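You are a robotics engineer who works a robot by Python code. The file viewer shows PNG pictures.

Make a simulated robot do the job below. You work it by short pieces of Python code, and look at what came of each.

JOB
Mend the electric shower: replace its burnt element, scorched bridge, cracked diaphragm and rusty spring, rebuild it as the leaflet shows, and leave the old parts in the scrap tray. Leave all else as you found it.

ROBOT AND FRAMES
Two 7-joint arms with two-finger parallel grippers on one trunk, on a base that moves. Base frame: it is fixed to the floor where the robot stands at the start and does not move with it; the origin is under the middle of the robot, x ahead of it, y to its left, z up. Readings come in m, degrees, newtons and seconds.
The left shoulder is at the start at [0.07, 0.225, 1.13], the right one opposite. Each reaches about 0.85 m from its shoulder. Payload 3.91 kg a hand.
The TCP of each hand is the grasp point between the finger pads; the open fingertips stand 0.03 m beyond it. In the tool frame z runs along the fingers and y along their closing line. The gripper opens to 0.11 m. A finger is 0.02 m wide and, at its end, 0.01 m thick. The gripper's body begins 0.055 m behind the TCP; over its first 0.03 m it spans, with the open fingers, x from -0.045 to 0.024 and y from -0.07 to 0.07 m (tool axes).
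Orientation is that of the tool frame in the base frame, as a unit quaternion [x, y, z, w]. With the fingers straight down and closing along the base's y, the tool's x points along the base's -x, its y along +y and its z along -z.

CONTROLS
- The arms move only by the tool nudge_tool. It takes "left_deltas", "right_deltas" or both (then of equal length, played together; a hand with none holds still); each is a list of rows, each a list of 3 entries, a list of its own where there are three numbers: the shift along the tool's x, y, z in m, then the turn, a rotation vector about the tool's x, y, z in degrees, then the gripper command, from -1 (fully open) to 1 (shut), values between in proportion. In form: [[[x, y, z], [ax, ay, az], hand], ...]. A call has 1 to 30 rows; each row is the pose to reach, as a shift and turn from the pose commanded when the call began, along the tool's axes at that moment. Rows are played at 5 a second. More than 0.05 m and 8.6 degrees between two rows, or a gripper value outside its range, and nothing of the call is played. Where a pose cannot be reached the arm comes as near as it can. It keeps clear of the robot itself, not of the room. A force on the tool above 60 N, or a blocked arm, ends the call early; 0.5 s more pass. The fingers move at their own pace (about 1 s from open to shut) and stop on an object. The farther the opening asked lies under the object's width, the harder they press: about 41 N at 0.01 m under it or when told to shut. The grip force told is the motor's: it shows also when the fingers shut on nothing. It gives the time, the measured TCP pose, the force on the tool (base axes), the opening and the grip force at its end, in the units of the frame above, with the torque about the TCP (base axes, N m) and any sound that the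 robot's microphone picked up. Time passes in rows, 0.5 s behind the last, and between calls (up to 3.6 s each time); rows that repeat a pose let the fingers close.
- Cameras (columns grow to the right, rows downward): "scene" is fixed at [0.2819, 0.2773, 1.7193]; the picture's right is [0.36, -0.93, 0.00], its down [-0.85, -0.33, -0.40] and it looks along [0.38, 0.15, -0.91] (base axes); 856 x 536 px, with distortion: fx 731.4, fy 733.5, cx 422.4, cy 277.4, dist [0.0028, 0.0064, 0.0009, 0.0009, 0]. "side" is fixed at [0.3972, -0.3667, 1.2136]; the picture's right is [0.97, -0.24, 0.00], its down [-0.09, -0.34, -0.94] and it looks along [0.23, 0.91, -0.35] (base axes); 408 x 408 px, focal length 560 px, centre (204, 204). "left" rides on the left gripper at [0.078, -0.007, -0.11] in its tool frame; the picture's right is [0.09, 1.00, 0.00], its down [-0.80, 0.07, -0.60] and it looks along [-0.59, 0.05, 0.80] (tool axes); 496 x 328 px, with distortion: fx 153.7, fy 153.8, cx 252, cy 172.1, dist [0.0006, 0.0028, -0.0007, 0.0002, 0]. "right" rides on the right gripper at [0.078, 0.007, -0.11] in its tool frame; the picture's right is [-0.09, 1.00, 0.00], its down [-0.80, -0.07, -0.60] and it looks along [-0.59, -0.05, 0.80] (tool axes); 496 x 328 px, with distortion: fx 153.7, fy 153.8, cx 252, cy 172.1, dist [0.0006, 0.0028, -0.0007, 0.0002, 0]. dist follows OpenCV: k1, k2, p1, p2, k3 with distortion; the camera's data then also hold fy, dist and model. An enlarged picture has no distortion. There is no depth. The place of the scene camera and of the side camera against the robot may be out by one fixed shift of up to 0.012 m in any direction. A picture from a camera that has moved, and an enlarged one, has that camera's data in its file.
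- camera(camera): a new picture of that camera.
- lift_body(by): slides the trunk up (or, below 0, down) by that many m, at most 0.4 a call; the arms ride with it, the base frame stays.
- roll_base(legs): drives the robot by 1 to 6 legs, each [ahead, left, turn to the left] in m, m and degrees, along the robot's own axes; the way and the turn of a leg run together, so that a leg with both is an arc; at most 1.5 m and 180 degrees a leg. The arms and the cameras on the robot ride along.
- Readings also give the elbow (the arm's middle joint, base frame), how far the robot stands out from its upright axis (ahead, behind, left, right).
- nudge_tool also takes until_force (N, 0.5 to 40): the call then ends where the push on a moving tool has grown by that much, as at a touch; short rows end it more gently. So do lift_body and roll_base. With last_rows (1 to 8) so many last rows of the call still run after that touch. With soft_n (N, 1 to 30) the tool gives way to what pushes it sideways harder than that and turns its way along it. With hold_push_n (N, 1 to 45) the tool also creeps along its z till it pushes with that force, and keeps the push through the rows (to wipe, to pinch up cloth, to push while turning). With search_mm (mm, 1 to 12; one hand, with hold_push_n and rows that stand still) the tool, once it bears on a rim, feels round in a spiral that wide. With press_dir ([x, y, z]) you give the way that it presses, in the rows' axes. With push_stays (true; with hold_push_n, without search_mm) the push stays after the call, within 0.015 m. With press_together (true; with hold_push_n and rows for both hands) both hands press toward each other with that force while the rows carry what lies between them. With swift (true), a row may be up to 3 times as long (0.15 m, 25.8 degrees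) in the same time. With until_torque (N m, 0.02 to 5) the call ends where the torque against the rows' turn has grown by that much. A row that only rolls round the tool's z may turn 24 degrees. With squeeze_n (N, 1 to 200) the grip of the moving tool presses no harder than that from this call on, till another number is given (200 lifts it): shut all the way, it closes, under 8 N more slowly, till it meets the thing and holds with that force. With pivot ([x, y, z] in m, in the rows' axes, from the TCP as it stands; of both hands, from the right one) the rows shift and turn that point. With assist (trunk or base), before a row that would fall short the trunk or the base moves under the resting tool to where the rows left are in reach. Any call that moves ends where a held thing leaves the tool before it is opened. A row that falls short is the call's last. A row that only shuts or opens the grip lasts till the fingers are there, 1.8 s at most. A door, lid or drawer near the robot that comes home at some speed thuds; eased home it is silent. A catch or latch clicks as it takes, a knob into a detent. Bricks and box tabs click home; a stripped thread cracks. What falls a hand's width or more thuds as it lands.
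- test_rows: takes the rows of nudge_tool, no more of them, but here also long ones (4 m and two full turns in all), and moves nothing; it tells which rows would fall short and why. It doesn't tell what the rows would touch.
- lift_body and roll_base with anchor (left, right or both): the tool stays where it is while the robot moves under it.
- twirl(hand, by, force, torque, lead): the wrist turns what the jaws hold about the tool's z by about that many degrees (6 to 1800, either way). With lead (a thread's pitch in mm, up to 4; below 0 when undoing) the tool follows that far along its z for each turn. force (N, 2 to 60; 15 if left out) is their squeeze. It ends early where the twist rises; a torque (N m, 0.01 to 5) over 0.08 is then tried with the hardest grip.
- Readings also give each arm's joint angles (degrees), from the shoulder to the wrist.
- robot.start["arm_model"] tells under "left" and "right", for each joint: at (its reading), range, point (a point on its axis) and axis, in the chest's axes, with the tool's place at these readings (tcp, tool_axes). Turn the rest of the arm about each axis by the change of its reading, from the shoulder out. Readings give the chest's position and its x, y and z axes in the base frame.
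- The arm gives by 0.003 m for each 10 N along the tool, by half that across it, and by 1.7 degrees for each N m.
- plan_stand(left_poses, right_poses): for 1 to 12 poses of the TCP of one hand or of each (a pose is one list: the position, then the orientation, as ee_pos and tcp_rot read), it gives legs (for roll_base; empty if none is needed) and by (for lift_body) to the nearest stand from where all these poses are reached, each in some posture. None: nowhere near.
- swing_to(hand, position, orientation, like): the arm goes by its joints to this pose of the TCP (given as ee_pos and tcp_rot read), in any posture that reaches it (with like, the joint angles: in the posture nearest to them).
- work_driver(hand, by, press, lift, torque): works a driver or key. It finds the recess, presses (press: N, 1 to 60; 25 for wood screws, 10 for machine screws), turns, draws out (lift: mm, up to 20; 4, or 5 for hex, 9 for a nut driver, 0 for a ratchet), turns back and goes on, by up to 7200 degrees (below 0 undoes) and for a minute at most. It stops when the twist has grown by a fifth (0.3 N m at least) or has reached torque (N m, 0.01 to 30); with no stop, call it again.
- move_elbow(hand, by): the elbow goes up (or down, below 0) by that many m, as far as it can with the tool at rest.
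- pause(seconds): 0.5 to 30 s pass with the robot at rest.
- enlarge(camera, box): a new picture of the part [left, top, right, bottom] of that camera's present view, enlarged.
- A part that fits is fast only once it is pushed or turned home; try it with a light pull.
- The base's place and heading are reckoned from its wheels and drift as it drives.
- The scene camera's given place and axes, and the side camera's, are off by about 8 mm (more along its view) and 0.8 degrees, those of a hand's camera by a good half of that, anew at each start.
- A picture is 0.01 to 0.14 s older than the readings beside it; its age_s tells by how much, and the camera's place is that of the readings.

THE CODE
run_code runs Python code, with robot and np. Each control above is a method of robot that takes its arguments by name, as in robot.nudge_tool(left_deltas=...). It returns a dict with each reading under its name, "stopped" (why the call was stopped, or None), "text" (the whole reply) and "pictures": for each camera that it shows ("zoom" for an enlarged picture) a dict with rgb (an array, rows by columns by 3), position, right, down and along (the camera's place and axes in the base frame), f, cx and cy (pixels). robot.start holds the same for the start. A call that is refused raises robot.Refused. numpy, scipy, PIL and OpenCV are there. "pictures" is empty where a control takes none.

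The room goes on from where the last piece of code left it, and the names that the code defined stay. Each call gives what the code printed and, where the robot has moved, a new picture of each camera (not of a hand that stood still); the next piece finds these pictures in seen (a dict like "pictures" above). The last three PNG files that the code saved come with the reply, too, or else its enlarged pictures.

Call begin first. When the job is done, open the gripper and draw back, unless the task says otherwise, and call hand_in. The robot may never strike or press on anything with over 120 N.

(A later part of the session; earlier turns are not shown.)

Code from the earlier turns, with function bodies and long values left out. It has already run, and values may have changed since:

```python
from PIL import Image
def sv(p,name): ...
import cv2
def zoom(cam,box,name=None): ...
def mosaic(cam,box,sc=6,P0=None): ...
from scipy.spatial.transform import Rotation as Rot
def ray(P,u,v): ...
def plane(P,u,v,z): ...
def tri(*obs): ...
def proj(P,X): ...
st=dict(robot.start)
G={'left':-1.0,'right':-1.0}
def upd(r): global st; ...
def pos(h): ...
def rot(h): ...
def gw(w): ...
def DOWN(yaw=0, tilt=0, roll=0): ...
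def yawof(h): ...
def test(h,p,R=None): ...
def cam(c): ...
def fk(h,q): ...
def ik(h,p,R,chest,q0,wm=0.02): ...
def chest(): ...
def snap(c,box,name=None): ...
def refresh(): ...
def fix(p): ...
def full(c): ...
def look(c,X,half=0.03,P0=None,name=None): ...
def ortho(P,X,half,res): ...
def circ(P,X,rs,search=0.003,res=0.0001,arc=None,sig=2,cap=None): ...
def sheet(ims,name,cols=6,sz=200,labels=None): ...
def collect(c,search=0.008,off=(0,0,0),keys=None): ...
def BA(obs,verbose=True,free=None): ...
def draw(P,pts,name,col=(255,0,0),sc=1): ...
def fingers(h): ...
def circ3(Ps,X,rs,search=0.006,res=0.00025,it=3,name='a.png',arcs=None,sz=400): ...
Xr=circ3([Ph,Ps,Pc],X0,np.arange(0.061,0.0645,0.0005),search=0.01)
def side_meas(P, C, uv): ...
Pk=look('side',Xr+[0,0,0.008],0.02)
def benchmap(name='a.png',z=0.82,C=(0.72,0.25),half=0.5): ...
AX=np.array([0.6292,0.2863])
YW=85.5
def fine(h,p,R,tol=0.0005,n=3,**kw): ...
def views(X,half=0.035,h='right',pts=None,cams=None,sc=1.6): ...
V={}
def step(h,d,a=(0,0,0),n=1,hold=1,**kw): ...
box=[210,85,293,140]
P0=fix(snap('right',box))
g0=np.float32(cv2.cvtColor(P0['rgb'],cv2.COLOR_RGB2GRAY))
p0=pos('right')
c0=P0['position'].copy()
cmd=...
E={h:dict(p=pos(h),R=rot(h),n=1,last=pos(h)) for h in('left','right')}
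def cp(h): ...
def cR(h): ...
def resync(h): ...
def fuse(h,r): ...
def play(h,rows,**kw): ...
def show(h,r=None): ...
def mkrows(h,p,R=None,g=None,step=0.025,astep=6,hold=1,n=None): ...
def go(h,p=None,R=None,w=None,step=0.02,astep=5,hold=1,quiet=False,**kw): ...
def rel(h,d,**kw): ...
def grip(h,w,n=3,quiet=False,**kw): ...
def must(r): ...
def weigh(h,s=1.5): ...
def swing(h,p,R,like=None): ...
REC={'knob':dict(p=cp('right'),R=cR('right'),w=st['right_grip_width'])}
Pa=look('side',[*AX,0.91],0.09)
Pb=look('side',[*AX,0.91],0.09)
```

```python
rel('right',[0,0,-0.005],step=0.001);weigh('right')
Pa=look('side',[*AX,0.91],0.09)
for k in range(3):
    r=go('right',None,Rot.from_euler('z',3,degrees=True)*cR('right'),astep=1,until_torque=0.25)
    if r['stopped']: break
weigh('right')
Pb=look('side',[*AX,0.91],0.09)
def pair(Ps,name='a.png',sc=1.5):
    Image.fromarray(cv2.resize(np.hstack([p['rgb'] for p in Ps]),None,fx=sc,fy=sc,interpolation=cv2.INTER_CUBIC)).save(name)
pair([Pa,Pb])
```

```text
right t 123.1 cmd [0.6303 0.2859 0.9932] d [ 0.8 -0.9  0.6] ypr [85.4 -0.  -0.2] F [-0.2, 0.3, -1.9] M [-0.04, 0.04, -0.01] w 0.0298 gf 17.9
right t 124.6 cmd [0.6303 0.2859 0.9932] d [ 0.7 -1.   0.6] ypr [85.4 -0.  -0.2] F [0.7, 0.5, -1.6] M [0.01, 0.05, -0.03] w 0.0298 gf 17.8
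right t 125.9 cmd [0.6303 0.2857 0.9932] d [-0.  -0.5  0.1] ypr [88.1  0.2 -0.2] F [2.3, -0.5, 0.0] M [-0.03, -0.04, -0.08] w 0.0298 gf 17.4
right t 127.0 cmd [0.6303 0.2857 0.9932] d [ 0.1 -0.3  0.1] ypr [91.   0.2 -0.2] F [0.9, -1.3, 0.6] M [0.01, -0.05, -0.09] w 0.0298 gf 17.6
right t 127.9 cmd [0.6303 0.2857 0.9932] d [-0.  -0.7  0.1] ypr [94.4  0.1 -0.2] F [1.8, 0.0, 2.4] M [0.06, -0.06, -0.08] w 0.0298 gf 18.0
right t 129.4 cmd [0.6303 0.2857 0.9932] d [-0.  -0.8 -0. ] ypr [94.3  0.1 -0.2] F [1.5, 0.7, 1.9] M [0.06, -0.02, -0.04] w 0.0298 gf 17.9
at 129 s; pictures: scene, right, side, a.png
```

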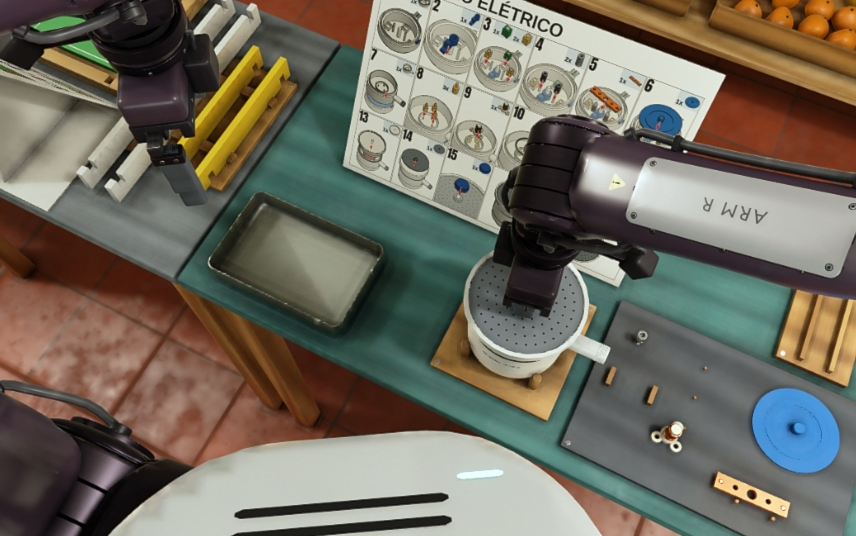

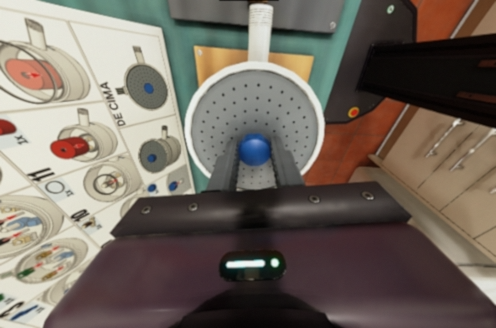

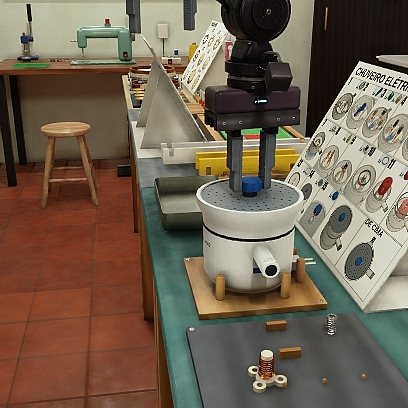

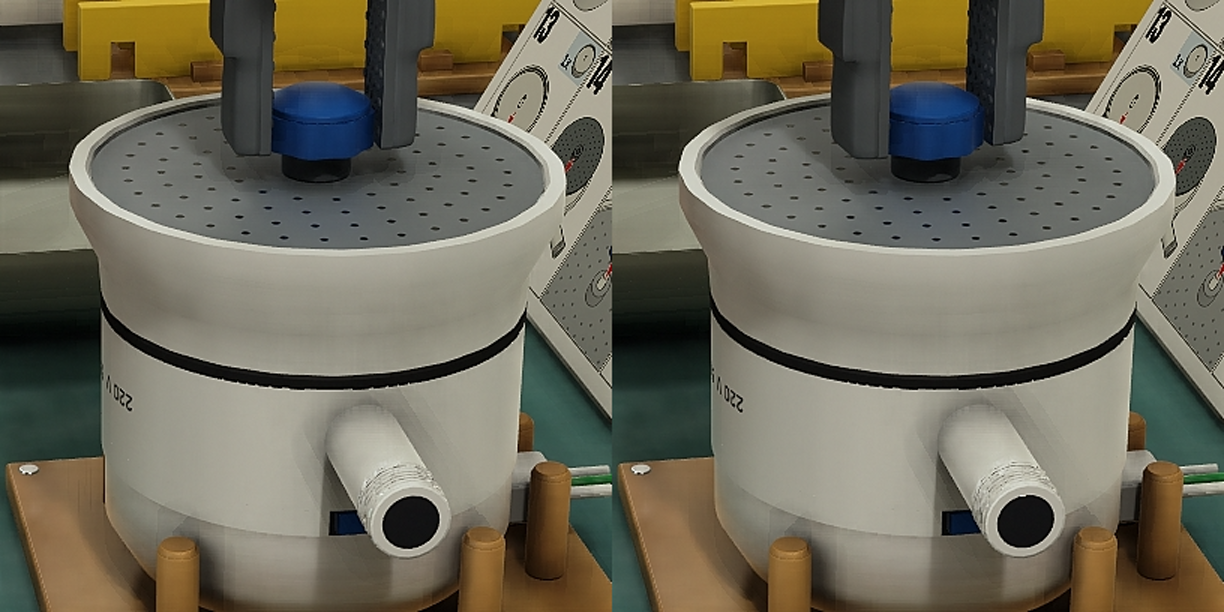

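```python
kb=[213,118,296,173]
Pa=snap('right',kb)
def turn(h,deg,astep=2,**kw):
    return go(h,None,Rot.from_euler('z',deg,degrees=True)*cR(h),astep=astep,**kw)
for k in range(2):
    r=turn('right',10,until_torque=0.25)
    if r['stopped']: break
weigh('right')
Pb=snap('right',kb);pair([Pa,Pb],sc=1.3)
P=look('side',[*AX,0.965],0.02,name='b.png')
```

```text
right t 130.9 cmd [0.6303 0.2857 0.9932] d [-0.3 -0.5  0.1] ypr [104.    0.1  -0.2] F [2.0, -1.5, 2.3] M [-0.15, 0.03, -0.09] w 0.0298 gf 17.4
right t 132.6 cmd [0.6303 0.2857 0.9932] d [-0.2 -0.1  0.1] ypr [114.2   0.4  -0.1] F [2.3, -2.0, 2.9] M [-0.05, -0.05, -0.03] w 0.0298 gf 17.8
right t 134.1 cmd [0.6303 0.2857 0.9932] d [-0.3 -0.1  0.1] ypr [114.2   0.4  -0.1] F [0.6, -1.8, 1.8] M [-0.02, -0.06, -0.03] w 0.0298 gf 18.1
at 134 s; pictures: scene, right, side, a.png, b.png
```

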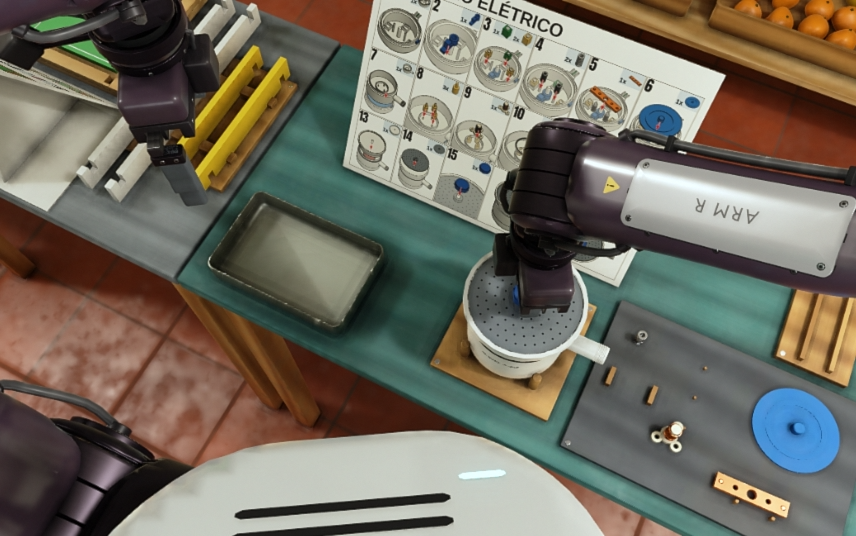

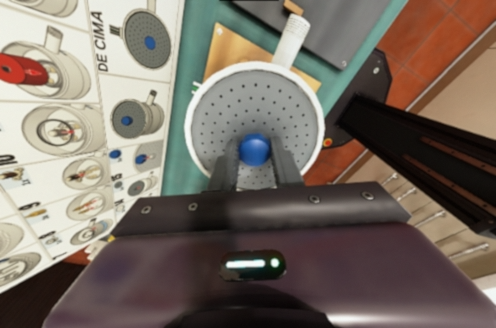

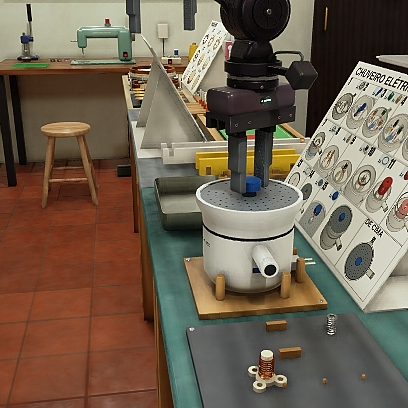

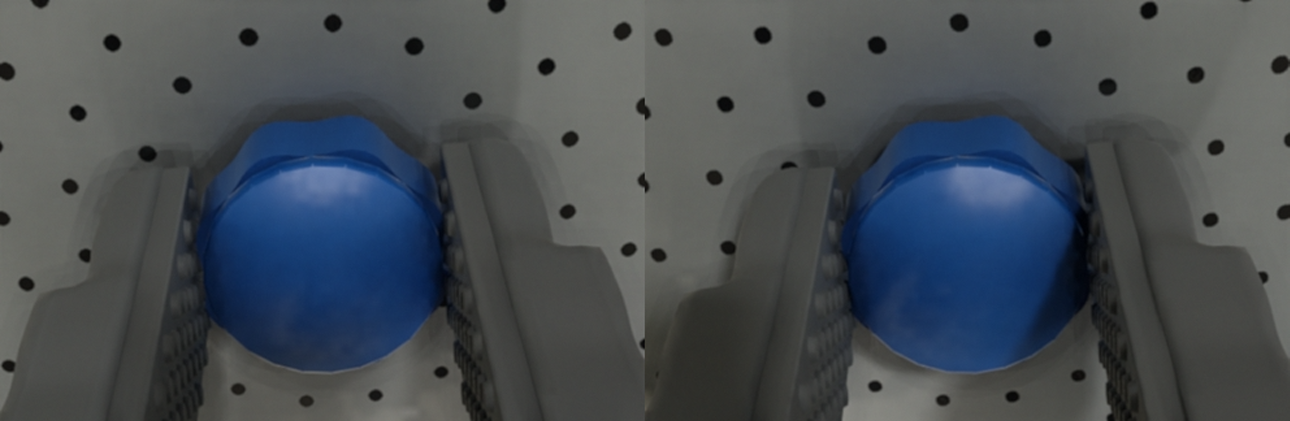

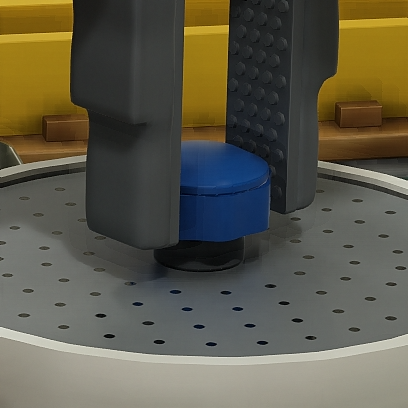

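```python
Pa=look('side',[*AX,0.945],0.05)
rel('right',[0,0,0.003],step=0.001,until_force=9);weigh('right')
Pb=look('side',[*AX,0.945],0.05);pair([Pa,Pb])
```

```text
right t 135.0 cmd [0.6303 0.2857 0.9962] d [ 0.8  2.2 -1.6] ypr [114.3   0.1   0.2] F [-0.3, -0.2, -5.5] M [-0.02, 0.02, -0.01] w 0.0298 gf 17.9
right t 136.5 cmd [0.6303 0.2857 0.9962] d [ 1.   2.2 -1.2] ypr [114.3   0.2   0.1] F [-0.5, -0.3, -6.5] M [-0.04, 0.02, -0.06] w 0.0298 gf 17.8
at 137 s; pictures: scene, side, a.png
```

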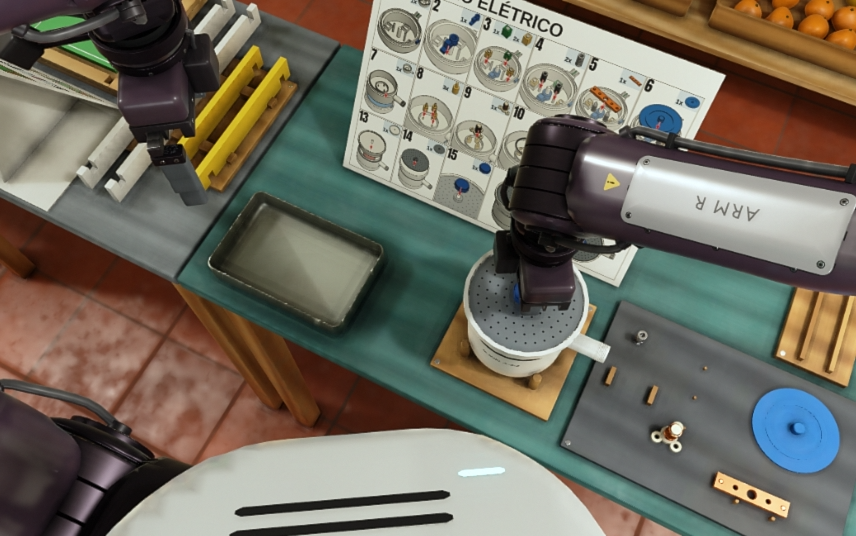

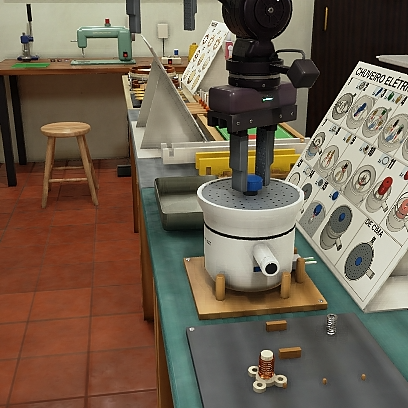

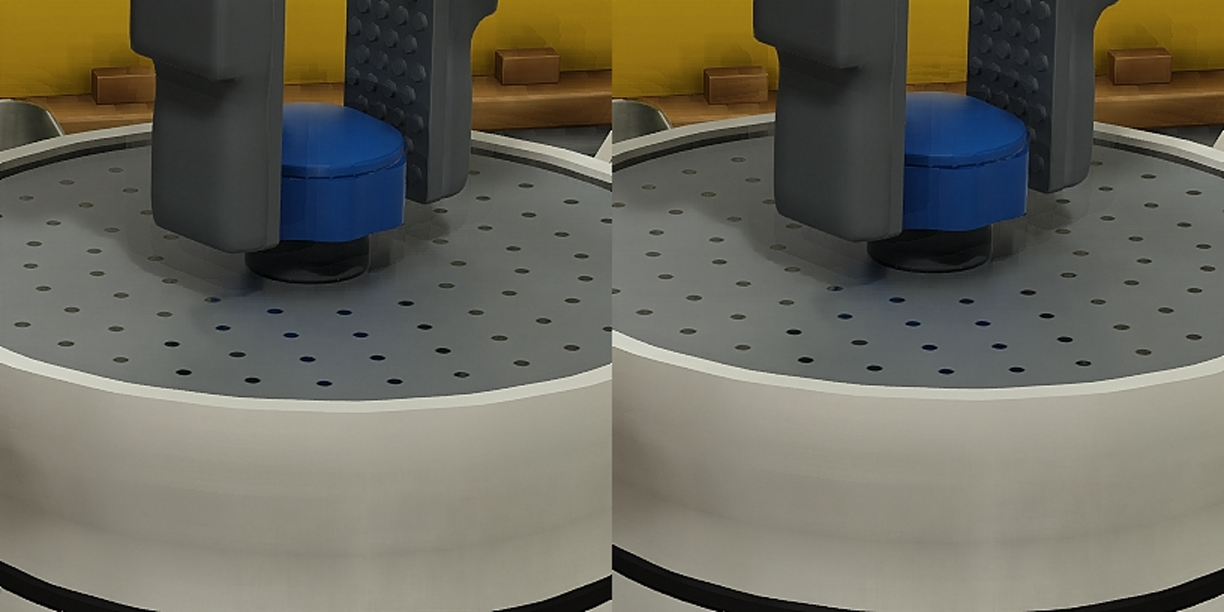

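```python
rel('right',[0,0,-0.0025],step=0.001);weigh('right')
P=look('right',[*AX,0.972],0.02);C,r_,s,vis=circ(P,[*AX,0.9735],np.arange(0.0135,0.0155,0.0003),0.003);print(C,r_,s)
def intool(P,X):
    # point in the tool frame, via the picture's own camera pose
    w=P['raw'];B=np.array([w['right'],w['down'],w['along']]).T;c=P['cam']
    return CAMB[c]@(B.T@(np.array(X)-w['position']))+CAMP[c]
CAMP={};CAMB={}
for c in('left','right'):
    p=robot.start['pictures'][c];R0=Rot.from_quat(robot.start[c+'_tcp_rot']).inv()
    CAMP[c]=R0.apply(p['position']-np.array(robot.start[c+'_ee_pos']));CAMB[c]=R0.apply([p['right'],p['down'],p['along']]).T;print(c,CAMP[c],CAMB[c].T)
print('knob in tool',intool(P,C))
Pa=look('side',[*AX,0.965],0.02)
for k in range(6):
    r=turn('right',15,astep=3,until_torque=0.25)
    if r['stopped'] or np.linalg.norm(r['right_force'][:2])>8: break
weigh('right')
Pb=look('side',[*AX,0.965],0.02);pair([Pa,Pb])
```

```text
right t 137.4 cmd [0.6303 0.2857 0.9937] d [ 0.6  0.5 -0.6] ypr [114.3   0.    0. ] F [-0.7, 0.7, -4.1] M [0.02, -0.02, 0.0] w 0.0298 gf 17.7
right t 138.9 cmd [0.6303 0.2857 0.9937] d [ 0.6  0.3 -0.7] ypr [114.3   0.    0. ] F [-0.2, 0.3, -3.5] M [0.07, 0.01, 0.0] w 0.0298 gf 17.8
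[0.6298 0.2847 0.9735] 0.0144 0.5682328172397015
left [ 0.0765 -0.0084 -0.1087] [[ 0.0903  0.9959 -0.0009]
 [-0.7995  0.072  -0.5964]
 [-0.5938  0.0546  0.8027]]
right [ 0.0779  0.0064 -0.1099] [[-0.0883  0.9961 -0.0021]
 [-0.8017 -0.0724 -0.5933]
 [-0.5911 -0.0507  0.805 ]]
knob in tool [0.0003 0.0009 0.0195]
right t 140.4 cmd [0.6303 0.2857 0.9937] d [ 0.5  0.4 -0.7] ypr [129.2   0.1  -0. ] F [0.3, 0.7, -1.1] M [0.04, -0.01, -0.01] w 0.0298 gf 18.0
right t 142.0 cmd [0.6303 0.2857 0.9937] d [ 0.5  0.1 -0.6] ypr [144.6   0.1   0.3] F [-0.7, -1.0, 2.9] M [0.03, -0.04, -0.04] w 0.0298 gf 17.8
right t 143.3 cmd [0.6301 0.286  0.9937] d [-0.7  1.2  0.1] ypr [159.3   0.    0. ] F [2.3, 0.0, 0.1] M [0.02, -0.04, 0.0] w 0.0298 gf 18.0
right t 144.8 cmd [0.6301 0.2863 0.9937] d [-0.3  1.2  0.1] ypr [174.2  -0.1   0. ] F [0.1, -0.5, -0.3] M [-0.1, -0.1, -0.02] w 0.0298 gf 18.3
right t 146.3 cmd [0.6299 0.2866 0.9938] d [-0.6  1.1  0.1] ypr [-170.7    0.1   -0.1] F [2.0, -0.6, -0.8] M [-0.01, -0.06, -0.01] w 0.0298 gf 17.9
right t 147.8 cmd [0.6299 0.2868 0.9938] d [-0.   0.9  0.1] ypr [-155.7   -0.1    0.1] F [-1.6, -0.3, -0.9] M [0.02, -0.01, -0.02] w 0.0298 gf 18.1
right t 149.3 cmd [0.6299 0.2868 0.9938] d [ 0.7  0.2 -0.9] ypr [-155.7   -0.1    0.1] F [-0.5, -1.6, -0.6] M [-0.06, 0.02, -0.01] w 0.0298 gf 18.0
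at 149 s; pictures: scene, right, side, a.png
```

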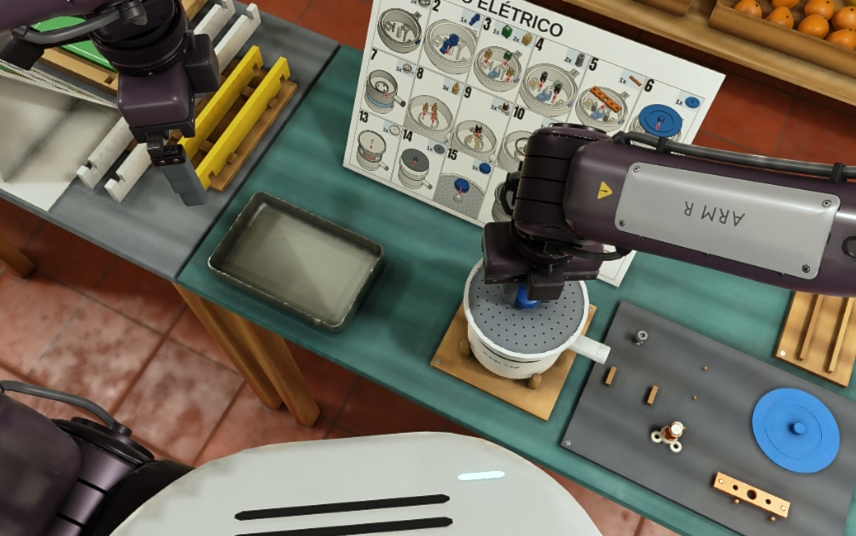

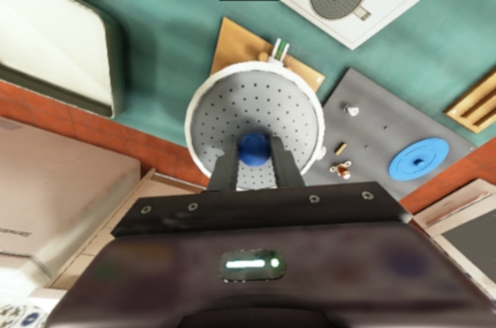

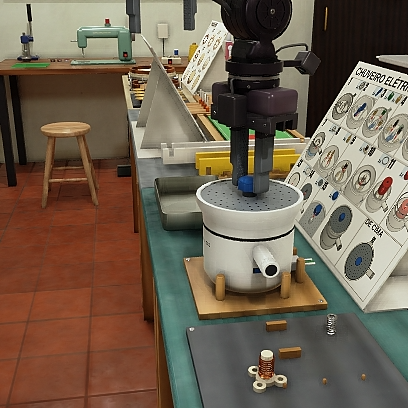

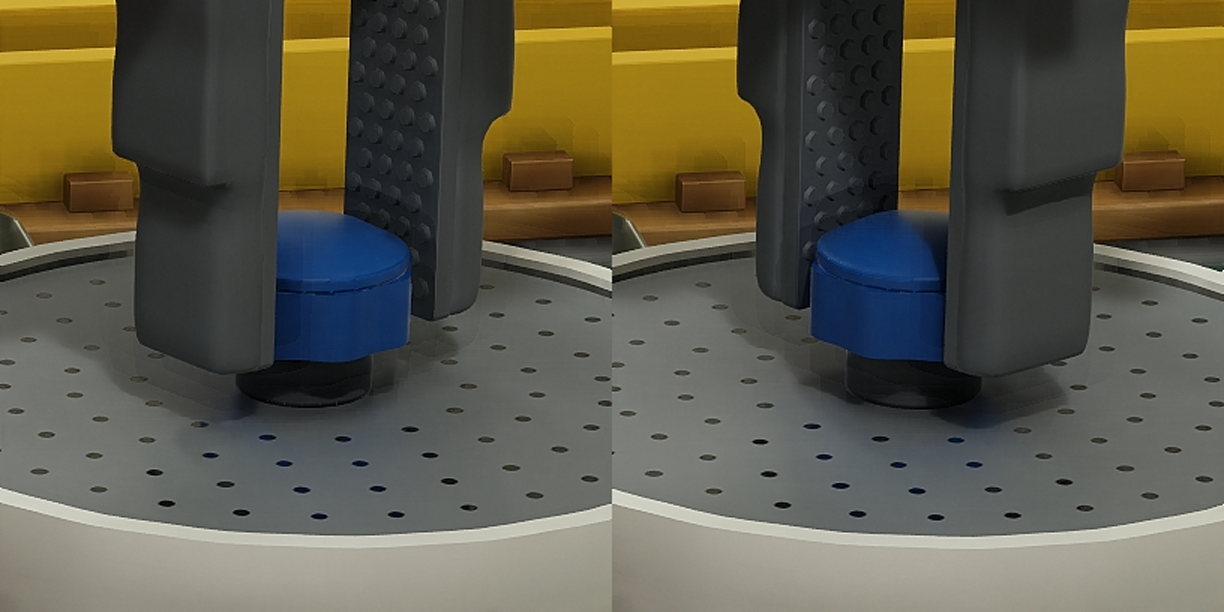

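```python
Pa=look('side',[*AX,0.965],0.02)
rel('right',[0,0,0.003],step=0.001,until_force=9);weigh('right')
Pb=look('side',[*AX,0.965],0.02);pair([Pa,Pb])
```

```text
right t 150.2 cmd [0.6299 0.2868 0.9968] d [ 0.9 -0.2 -3.2] ypr [-155.8    0.     0. ] F [1.3, 0.1, -7.4] M [0.05, -0.1, -0.02] w 0.0298 gf 17.9
right t 151.7 cmd [0.6299 0.2868 0.9968] d [ 0.9 -0.2 -3.1] ypr [-155.8    0.     0. ] F [0.6, 0.3, -7.0] M [0.02, -0.08, -0.02] w 0.0298 gf 17.8
at 152 s; pictures: scene, side, a.png
```

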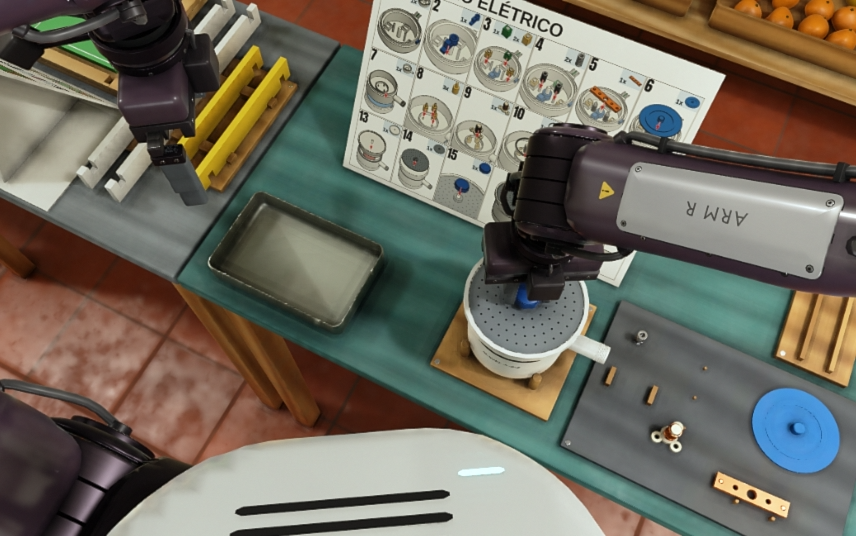

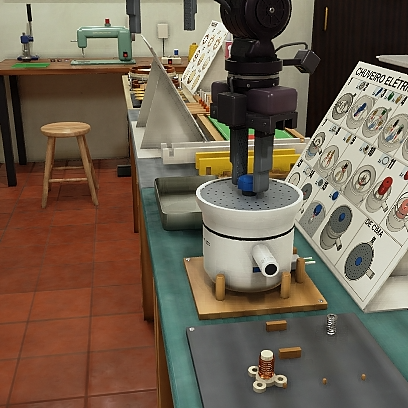

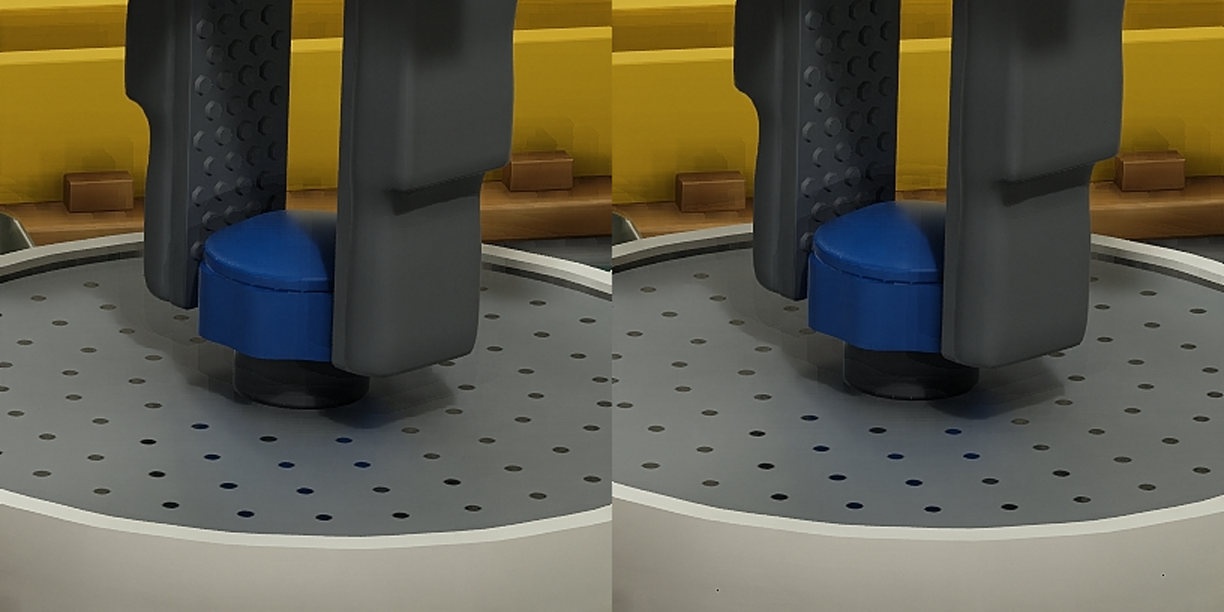

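```python
rel('right',[0,0,-0.0025],step=0.001)
def yaw(h): return (cR(h)*Rot.from_quat([0,1,0,0]).inv()).as_euler('ZYX',degrees=True)[0]%360
def spin(h,deg,dz=0,astep=5,**kw):
    n=int(np.ceil(abs(deg)/120))
    for i in range(n):
        r=go(h,cp(h)+[0,0,dz/n],Rot.from_euler('z',deg/n,degrees=True)*cR(h),astep=astep,quiet=i<n-1,**kw)
        if r['stopped'] or 'out of reach' in r['text']: break
    return r
KP=[Pk]
must(spin('right',265.5-yaw('right'),until_torque=0.3))
grip('right',0.045);must(spin('right',-180,astep=8))
KP.append(look('side',Xr+[0,0,0.008],0.02))
grip('right',0.0,squeeze_n=20)
must(spin('right',180,until_torque=0.3));weigh('right')
grip('right',0.045);must(spin('right',-180,astep=8))
KP.append(look('side',Xr+[0,0,0.008],0.02))
Image.fromarray(cv2.resize(np.hstack([p['rgb'][110:310,110:310] for p in KP]),None,fx=2.5,fy=2.5,interpolation=cv2.INTER_CUBIC)).save('a.png')
```

```text
right t 152.6 cmd [0.63   0.2868 0.9943] d [ 0.5  0.1 -0.2] ypr [-155.7   -0.3    0.2] F [0.6, -1.3, -0.7] M [-0.09, 0.03, -0.03] w 0.0298 gf 17.7
right t 155.7 cmd [0.63   0.2868 0.9943] d [-1.  -0.4  0.3] ypr [-94.5   0.3   0.2] F [0.5, 2.8, -0.9] M [0.18, -0.01, -0.02] w 0.0298 gf 18.3
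right t 156.8 cmd [0.6298 0.2867 0.9943] d [-0.7 -0.4  0. ] ypr [-94.5  -0.2   0.3] F [1.0, -0.1, 0.0] M [0.0, -0.02, 0.0] w 0.0451 gf 0.1
right t 162.5 cmd [0.63   0.2865 0.9947] d [ 1. -0.  1.] ypr [85.4  0.1  0.2] F [-0.2, 0.1, 0.2] M [-0.01, 0.05, 0.0] w 0.0451 gf 0.0
right t 164.0 cmd [0.6299 0.2865 0.9945] d [-0.3 -0.1 -0.5] ypr [85.5 -0.  -0.2] F [0.6, -0.9, 0.8] M [0.0, -0.08, 0.0] w 0.0299 gf 18.7
right t 172.0 cmd [0.6301 0.2864 0.9946] d [ 0.9 -0.4  0.6] ypr [-94.5  -0.1  -0.1] F [0.6, -1.8, 4.3] M [0.05, 0.03, 0.0] w 0.0299 gf 18.5
right t 173.5 cmd [0.6301 0.2864 0.9946] d [ 0.6 -0.1  0.7] ypr [-94.3  -0.2   0. ] F [0.5, -2.0, 4.9] M [0.0, 0.0, -0.02] w 0.0299 gf 18.8
right t 175.1 cmd [0.6303 0.2864 0.9947] d [0.8 0.1 0.3] ypr [-94.3  -0.2  -0.3] F [-0.8, -0.4, -0.1] M [0.02, 0.01, -0.03] w 0.0448 gf 0.0
right t 180.8 cmd [0.63   0.2863 0.9945] d [-0.3  0.  -0.4] ypr [85.5  0.2 -0. ] F [0.4, -0.1, 0.6] M [0.0, -0.01, 0.02] w 0.0448 gf 0.1
at 181 s; pictures: scene, right, side, a.png
```

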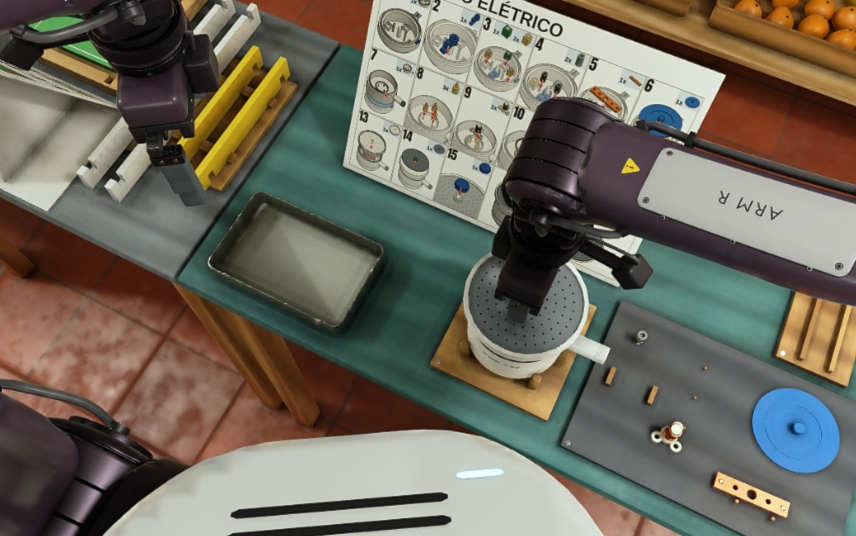

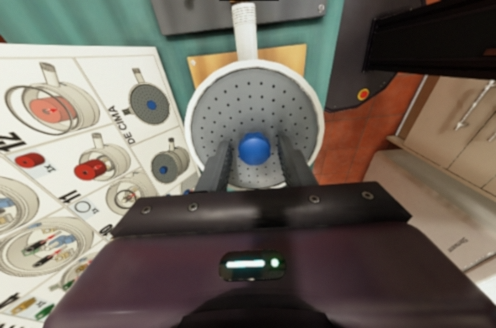

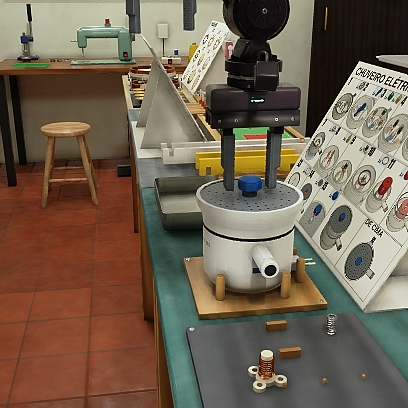

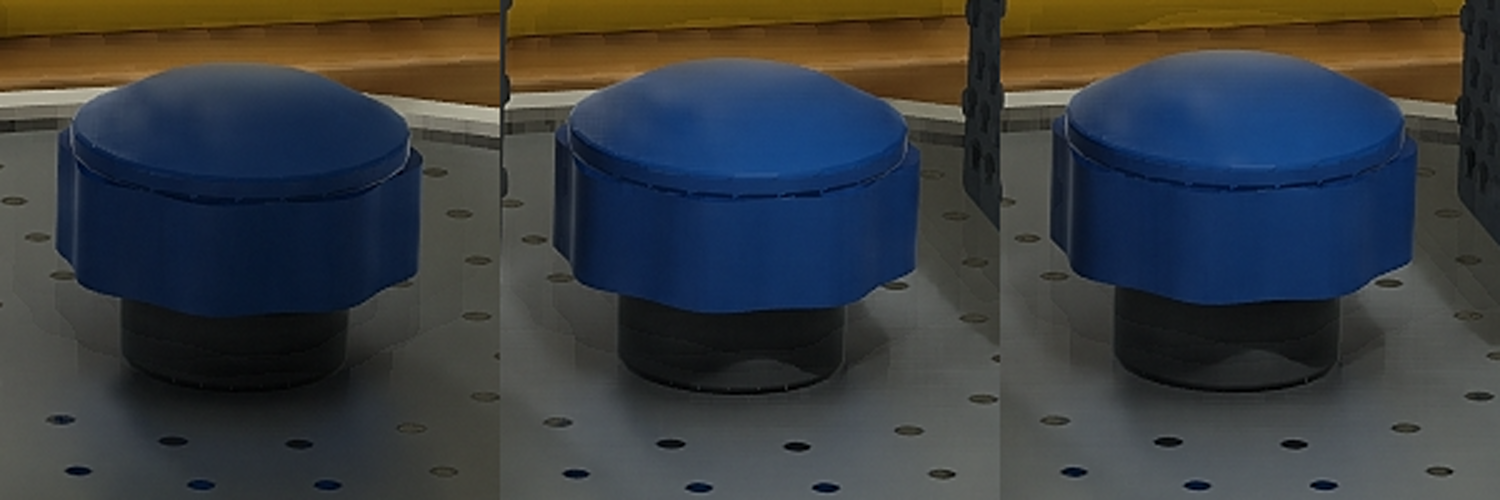

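```python
turns=1.0
z0=0.9935
for k in range(10):
    go('right',[0.6299,0.2863,z0+turns*0.00125],DOWN(YW),quiet=True)
    grip('right',0.0,squeeze_n=20,quiet=True)
    must(spin('right',180,dz=0.0012,astep=7,until_torque=0.3));turns+=0.5
    rel('right',[0,0,0.002],step=0.001,quiet=True);F=weigh('right',1)
    print('turns',turns,F)
    if F[2]>-2.5: break
    rel('right',[0,0,-0.0026],step=0.001,quiet=True)
    grip('right',0.045,quiet=True);must(spin('right',-180,astep=8))
views([*AX,0.968],0.025)
```

```text
right t 189.0 cmd [0.63   0.2863 0.9959] d [-0.4  0.1 -0.1] ypr [-94.3  -0.3   0. ] F [0.7, -1.5, 0.0] M [-0.03, 0.12, -0.04] w 0.0295 gf 19.1
right t 190.8 cmd [0.63   0.2863 0.9979] d [ 0.4  0.5 -1.4] ypr [-94.5  -0.2   0.2] F [-0.5, 0.0, -4.7] M [-0.05, 0.01, -0.03] w 0.0295 gf 19.0
turns 1.5 [-0.5  0.  -4.7]
right t 199.0 cmd [0.6302 0.286  0.9951] d [ 0.5 -0.2 -0.4] ypr [85.4 -0.3 -0.2] F [0.0, -0.5, -0.5] M [-0.03, 0.0, 0.0] w 0.0448 gf 0.0
right t 206.9 cmd [0.6297 0.2864 0.9966] d [ 0.3 -0.4 -0.8] ypr [-94.6  -0.2   0. ] F [1.8, 0.2, -3.2] M [-0.08, -0.18, -0.06] w 0.0299 gf 18.7
right t 208.6 cmd [0.6297 0.2864 0.9986] d [-0.5 -0.7 -2.4] ypr [-94.5  -0.2   0. ] F [1.9, -2.0, -6.5] M [-0.08, -0.15, 0.02] w 0.0299 gf 18.4
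turns 2.0 [ 1.9 -2.  -6.5]
right t 216.6 cmd [0.6298 0.2866 0.9957] d [-0.2  0.8 -0.9] ypr [85.2 -0.1  0.1] F [0.2, 0.3, -0.3] M [0.01, -0.01, 0.01] w 0.0448 gf 0.1
right t 224.6 cmd [0.6299 0.2863 0.9972] d [ 0.6  0.2 -0. ] ypr [-94.4   0.1  -0.3] F [0.1, 0.0, -4.0] M [0.08, -0.03, 0.0] w 0.0299 gf 18.5
right t 226.3 cmd [0.6299 0.2863 0.9992] d [-1.4  0.5 -3.2] ypr [-94.5   0.1  -0.2] F [1.6, -0.7, -5.0] M [0.02, -0.1, 0.0] w 0.0299 gf 18.6
turns 2.5 [ 1.6 -0.7 -5. ]
right t 233.9 cmd [0.6294 0.2864 0.9965] d [-0.5 -0.6  0.1] ypr [85.4  0.2 -0. ] F [-0.4, -0.3, -0.1] M [-0.02, 0.0, -0.02] w 0.0449 gf 0.1
right t 242.1 cmd [0.63   0.2863 0.9978] d [ 0.7 -0.2 -0.5] ypr [-94.5   0.1  -0.1] F [0.6, -0.2, 1.6] M [-0.12, -0.09, -0.03] w 0.0299 gf 18.5
right t 244.0 cmd [0.63   0.2863 0.9998] d [ 0.9  0.4 -2.4] ypr [-94.5  -0.   -0.2] F [-0.6, -0.3, -3.4] M [0.0, 0.02, -0.02] w 0.0299 gf 19.4
turns 3.0 [-0.6 -0.3 -3.4]
right t 252.2 cmd [0.6304 0.2866 0.9975] d [1.  1.1 0.6] ypr [85.5  0.2 -0.2] F [0.0, -0.4, -0.7] M [0.04, 0.01, 0.0] w 0.045 gf 0.1
right t 260.7 cmd [0.6299 0.2862 0.9985] d [ 0.2 -1.1 -0.4] ypr [-94.4  -0.1   0.4] F [3.4, 1.1, 2.0] M [-0.05, -0.08, -0.05] w 0.0298 gf 18.7
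right t 262.4 cmd [0.6299 0.2862 1.0005] d [-0.8 -0.6 -1.4] ypr [-94.6   0.1   0.2] F [0.5, 1.2, -5.1] M [0.1, -0.08, 0.01] w 0.0298 gf 19.4
turns 3.5 [ 0.5  1.2 -5.1]
right t 270.6 cmd [0.6296 0.2861 0.998 ] d [-1.3  0.6  1.1] ypr [85.5 -0.2  0. ] F [0.4, 0.1, -0.2] M [0.04, 0.02, 0.0] w 0.0444 gf 0.2
right t 278.8 cmd [0.6298 0.2862 0.9995] d [-0.4 -0.4  0.3] ypr [-94.6   0.1   0.1] F [1.6, 1.6, -1.0] M [0.05, -0.05, -0.03] w 0.0297 gf 18.4
right t 280.4 cmd [0.6298 0.2862 1.0015] d [ 0.4 -0.4 -2.3] ypr [-94.8   0.    0.2] F [-0.5, 0.1, -7.0] M [0.01, -0.07, 0.02] w 0.0297 gf 18.6
turns 4.0 [-0.5  0.1 -7. ]
right t 288.1 cmd [0.6296 0.2858 0.999 ] d [ 0.6 -0.2  0.2] ypr [85.4  0.1  0.2] F [-0.2, 0.0, -0.2] M [-0.03, -0.01, -0.01] w 0.0448 gf 0.0
right t 296.7 cmd [0.6298 0.2864 0.9992] d [ 0.4 -0.4 -0.4] ypr [-94.2   0.1  -0.1] F [-0.8, -0.7, -0.4] M [0.04, 0.03, -0.04] w 0.0298 gf 18.8
right t 298.6 cmd [0.6301 0.2864 1.0013] d [1.2 0.  0.4] ypr [-94.5   0.2  -0.2] F [-1.1, -0.4, 0.3] M [0.02, 0.01, -0.01] w 0.0298 gf 18.6
turns 4.5 [-1.1 -0.4  0.3]
at 299 s; pictures: scene, right, side, v.png
```

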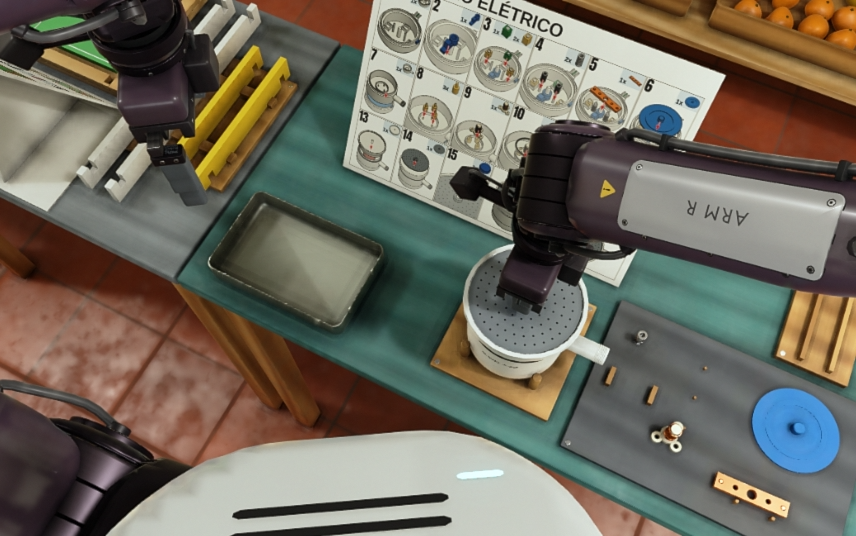

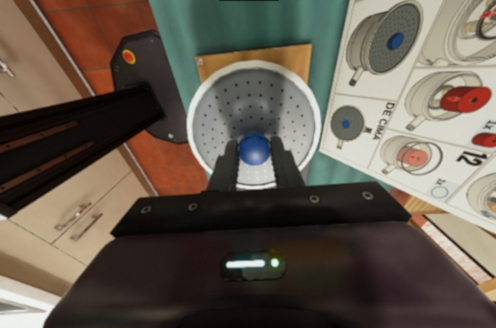

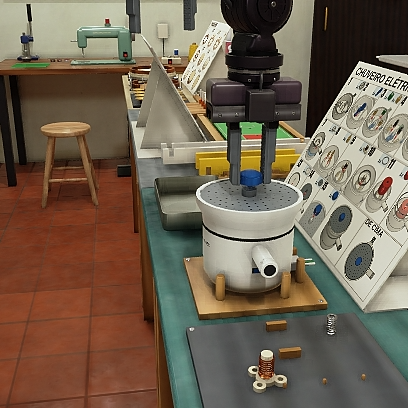

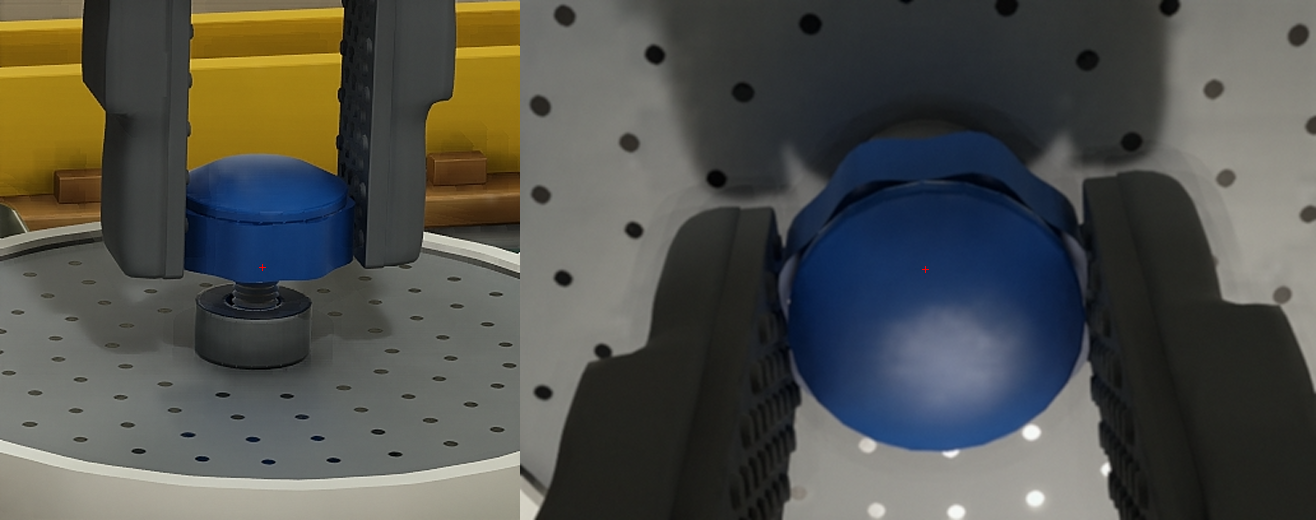

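```python
REC['knob'].update(free=cp('right'),turns=4.5)
must(rel('right',[0,0,0.03],step=0.005,until_force=5))
must(spin('right',YW-yaw('right'),astep=8))
must(go('right',[0.66,0.15,1.04],DOWN(YW),quiet=True))
Pst=look('side',[*AX,0.96],0.02,name='a.png')
KN=np.array([0.700,0.088])
must(go('right',[*KN,1.0],DOWN(YW),quiet=True))
must(go('right',[*KN,0.875],DOWN(YW)))
r=go('right',[*KN,0.853],step=0.0015,until_force=2.5)
views([*KN,0.835],0.03)
```

```text
right t 300.4 cmd [0.6304 0.2863 1.0312] d [ 0.9 -0.6 -0.3] ypr [-94.5   0.2  -0.2] F [-0.1, -0.5, -0.4] M [-0.01, 0.0, 0.01] w 0.0298 gf 18.6
right t 306.0 cmd [0.6298 0.286  1.0315] d [-1.3 -0.2  0.4] ypr [85.4 -0.1 -0.1] F [-0.6, -0.3, -0.3] M [-0.01, -0.02, -0.02] w 0.0298 gf 18.1
right t 312.1 cmd [0.7002 0.0875 0.8741] d [ 0.5 -0.9 -1.9] ypr [85.5 -0.1 -0.1] F [-0.7, -0.2, 0.3] M [0.0, 0.0, 0.01] w 0.0298 gf 18.3
right t 315.0 cmd [0.7001 0.0878 0.8606] d [-1.4  1.3  0. ] ypr [85.5 -0.1 -0.1] F [0.3, 0.0, -0.4] M [-0.02, 0.04, -0.03] w 0.0298 gf 19.1
   > stopped in row 12 (right hand): the force on the tool changed by as much as was asked; the commanded pose now lies on the row's line, as far along as the tool got
at 315 s; pictures: scene, right, side, a.png, v.png
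```

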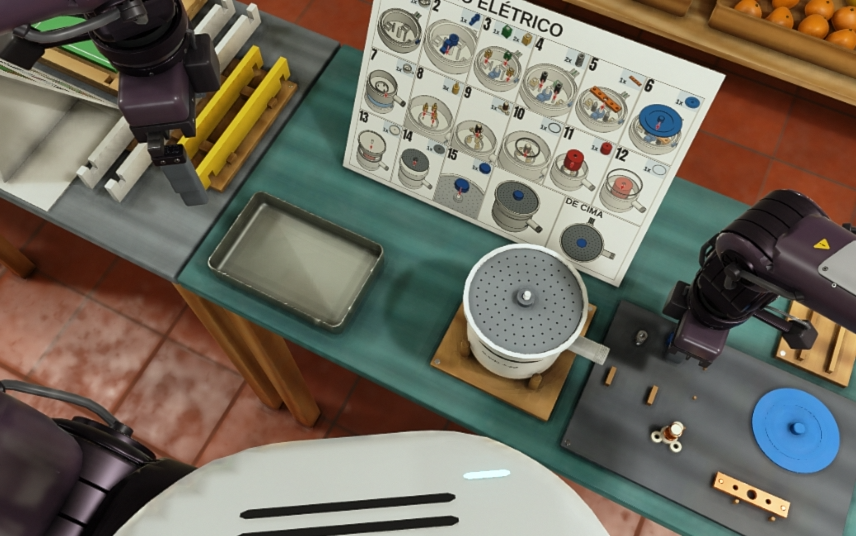

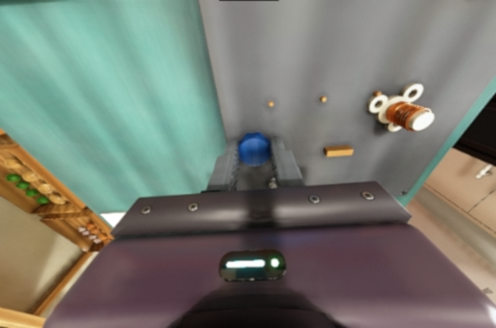

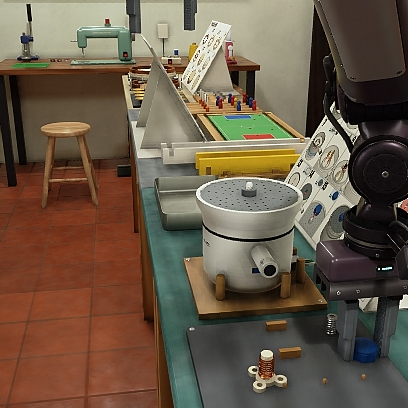

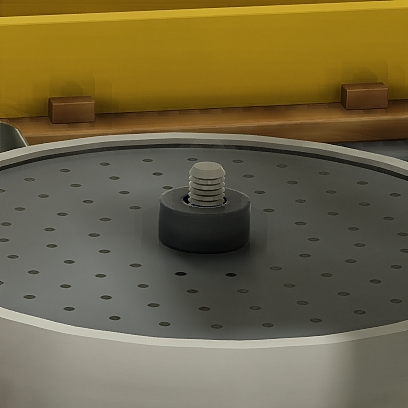

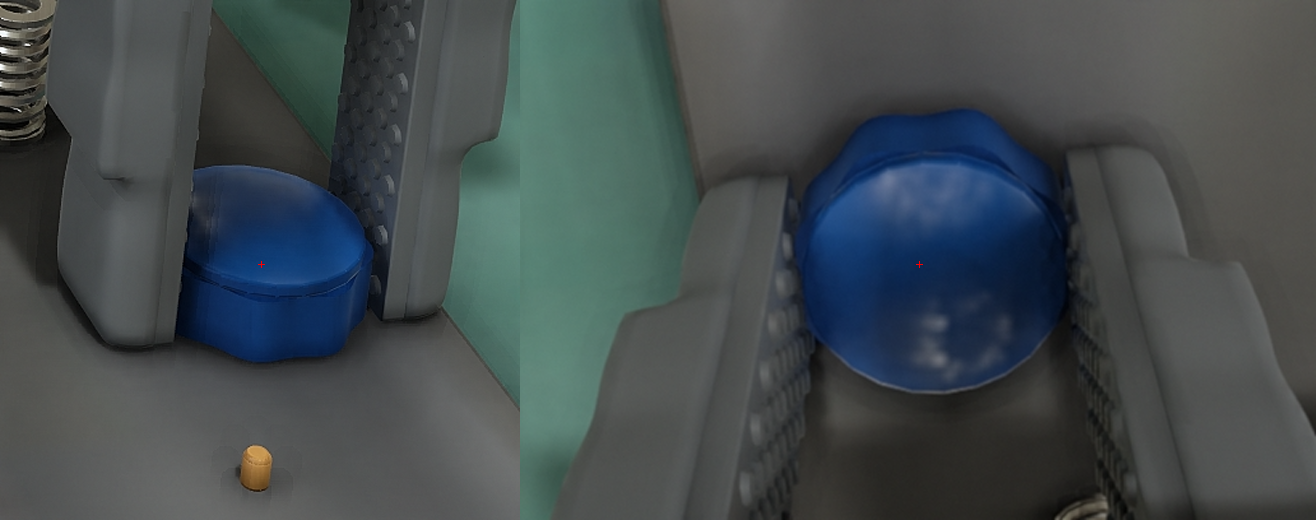

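```python
REC['knob'].update(park=cp('right'),parkR=cR('right'))
grip('right',0.042);must(rel('right',[0,0,0.03],step=0.01,quiet=True));must(go('right',[*KN,1.03],quiet=True))
AX=np.array([0.6298,0.2863])
must(go('right',[*AX,1.03],DOWN(YW),w=0.034,quiet=True))
must(go('right',[*AX,0.994],DOWN(YW),step=0.01))
r=go('right',[*AX,0.980],step=0.001,until_force=2.5)
rel('right',[0,0,0.001])
views([*AX,0.958],0.025)
```

```text
right t 316.1 cmd [0.6998 0.0882 0.8605] d [-0.9  1.2 -0.1] ypr [85.5  0.   0. ] F [0.7, 0.8, 2.2] M [-0.01, -0.01, 0.01] w 0.0417 gf 0.0
right t 323.1 cmd [0.63   0.2863 0.9939] d [ 0.7  0.  -0.3] ypr [85.5  0.2  0.2] F [-0.1, -0.7, 0.2] M [0.01, -0.01, 0.0] w 0.0338 gf 0.1
right t 326.1 cmd [0.6299 0.2863 0.9851] d [ 0.7 -0.1 -0. ] ypr [85.5  0.2  0.2] F [-0.5, 0.1, -1.1] M [-0.02, 0.02, 0.0] w 0.0338 gf 0.0
   > stopped in row 12 (right hand): the force on the tool changed by as much as was asked; the commanded pose now lies on the row's line, as far along as the tool got
right t 326.5 cmd [0.6299 0.2864 0.9861] d [ 0.1  0.4 -0. ] ypr [85.5  0.2 -0. ] F [-0.3, 0.7, -0.5] M [-0.04, 0.0, -0.02] w 0.0338 gf 0.0
at 327 s; pictures: scene, right, side, v.png
```

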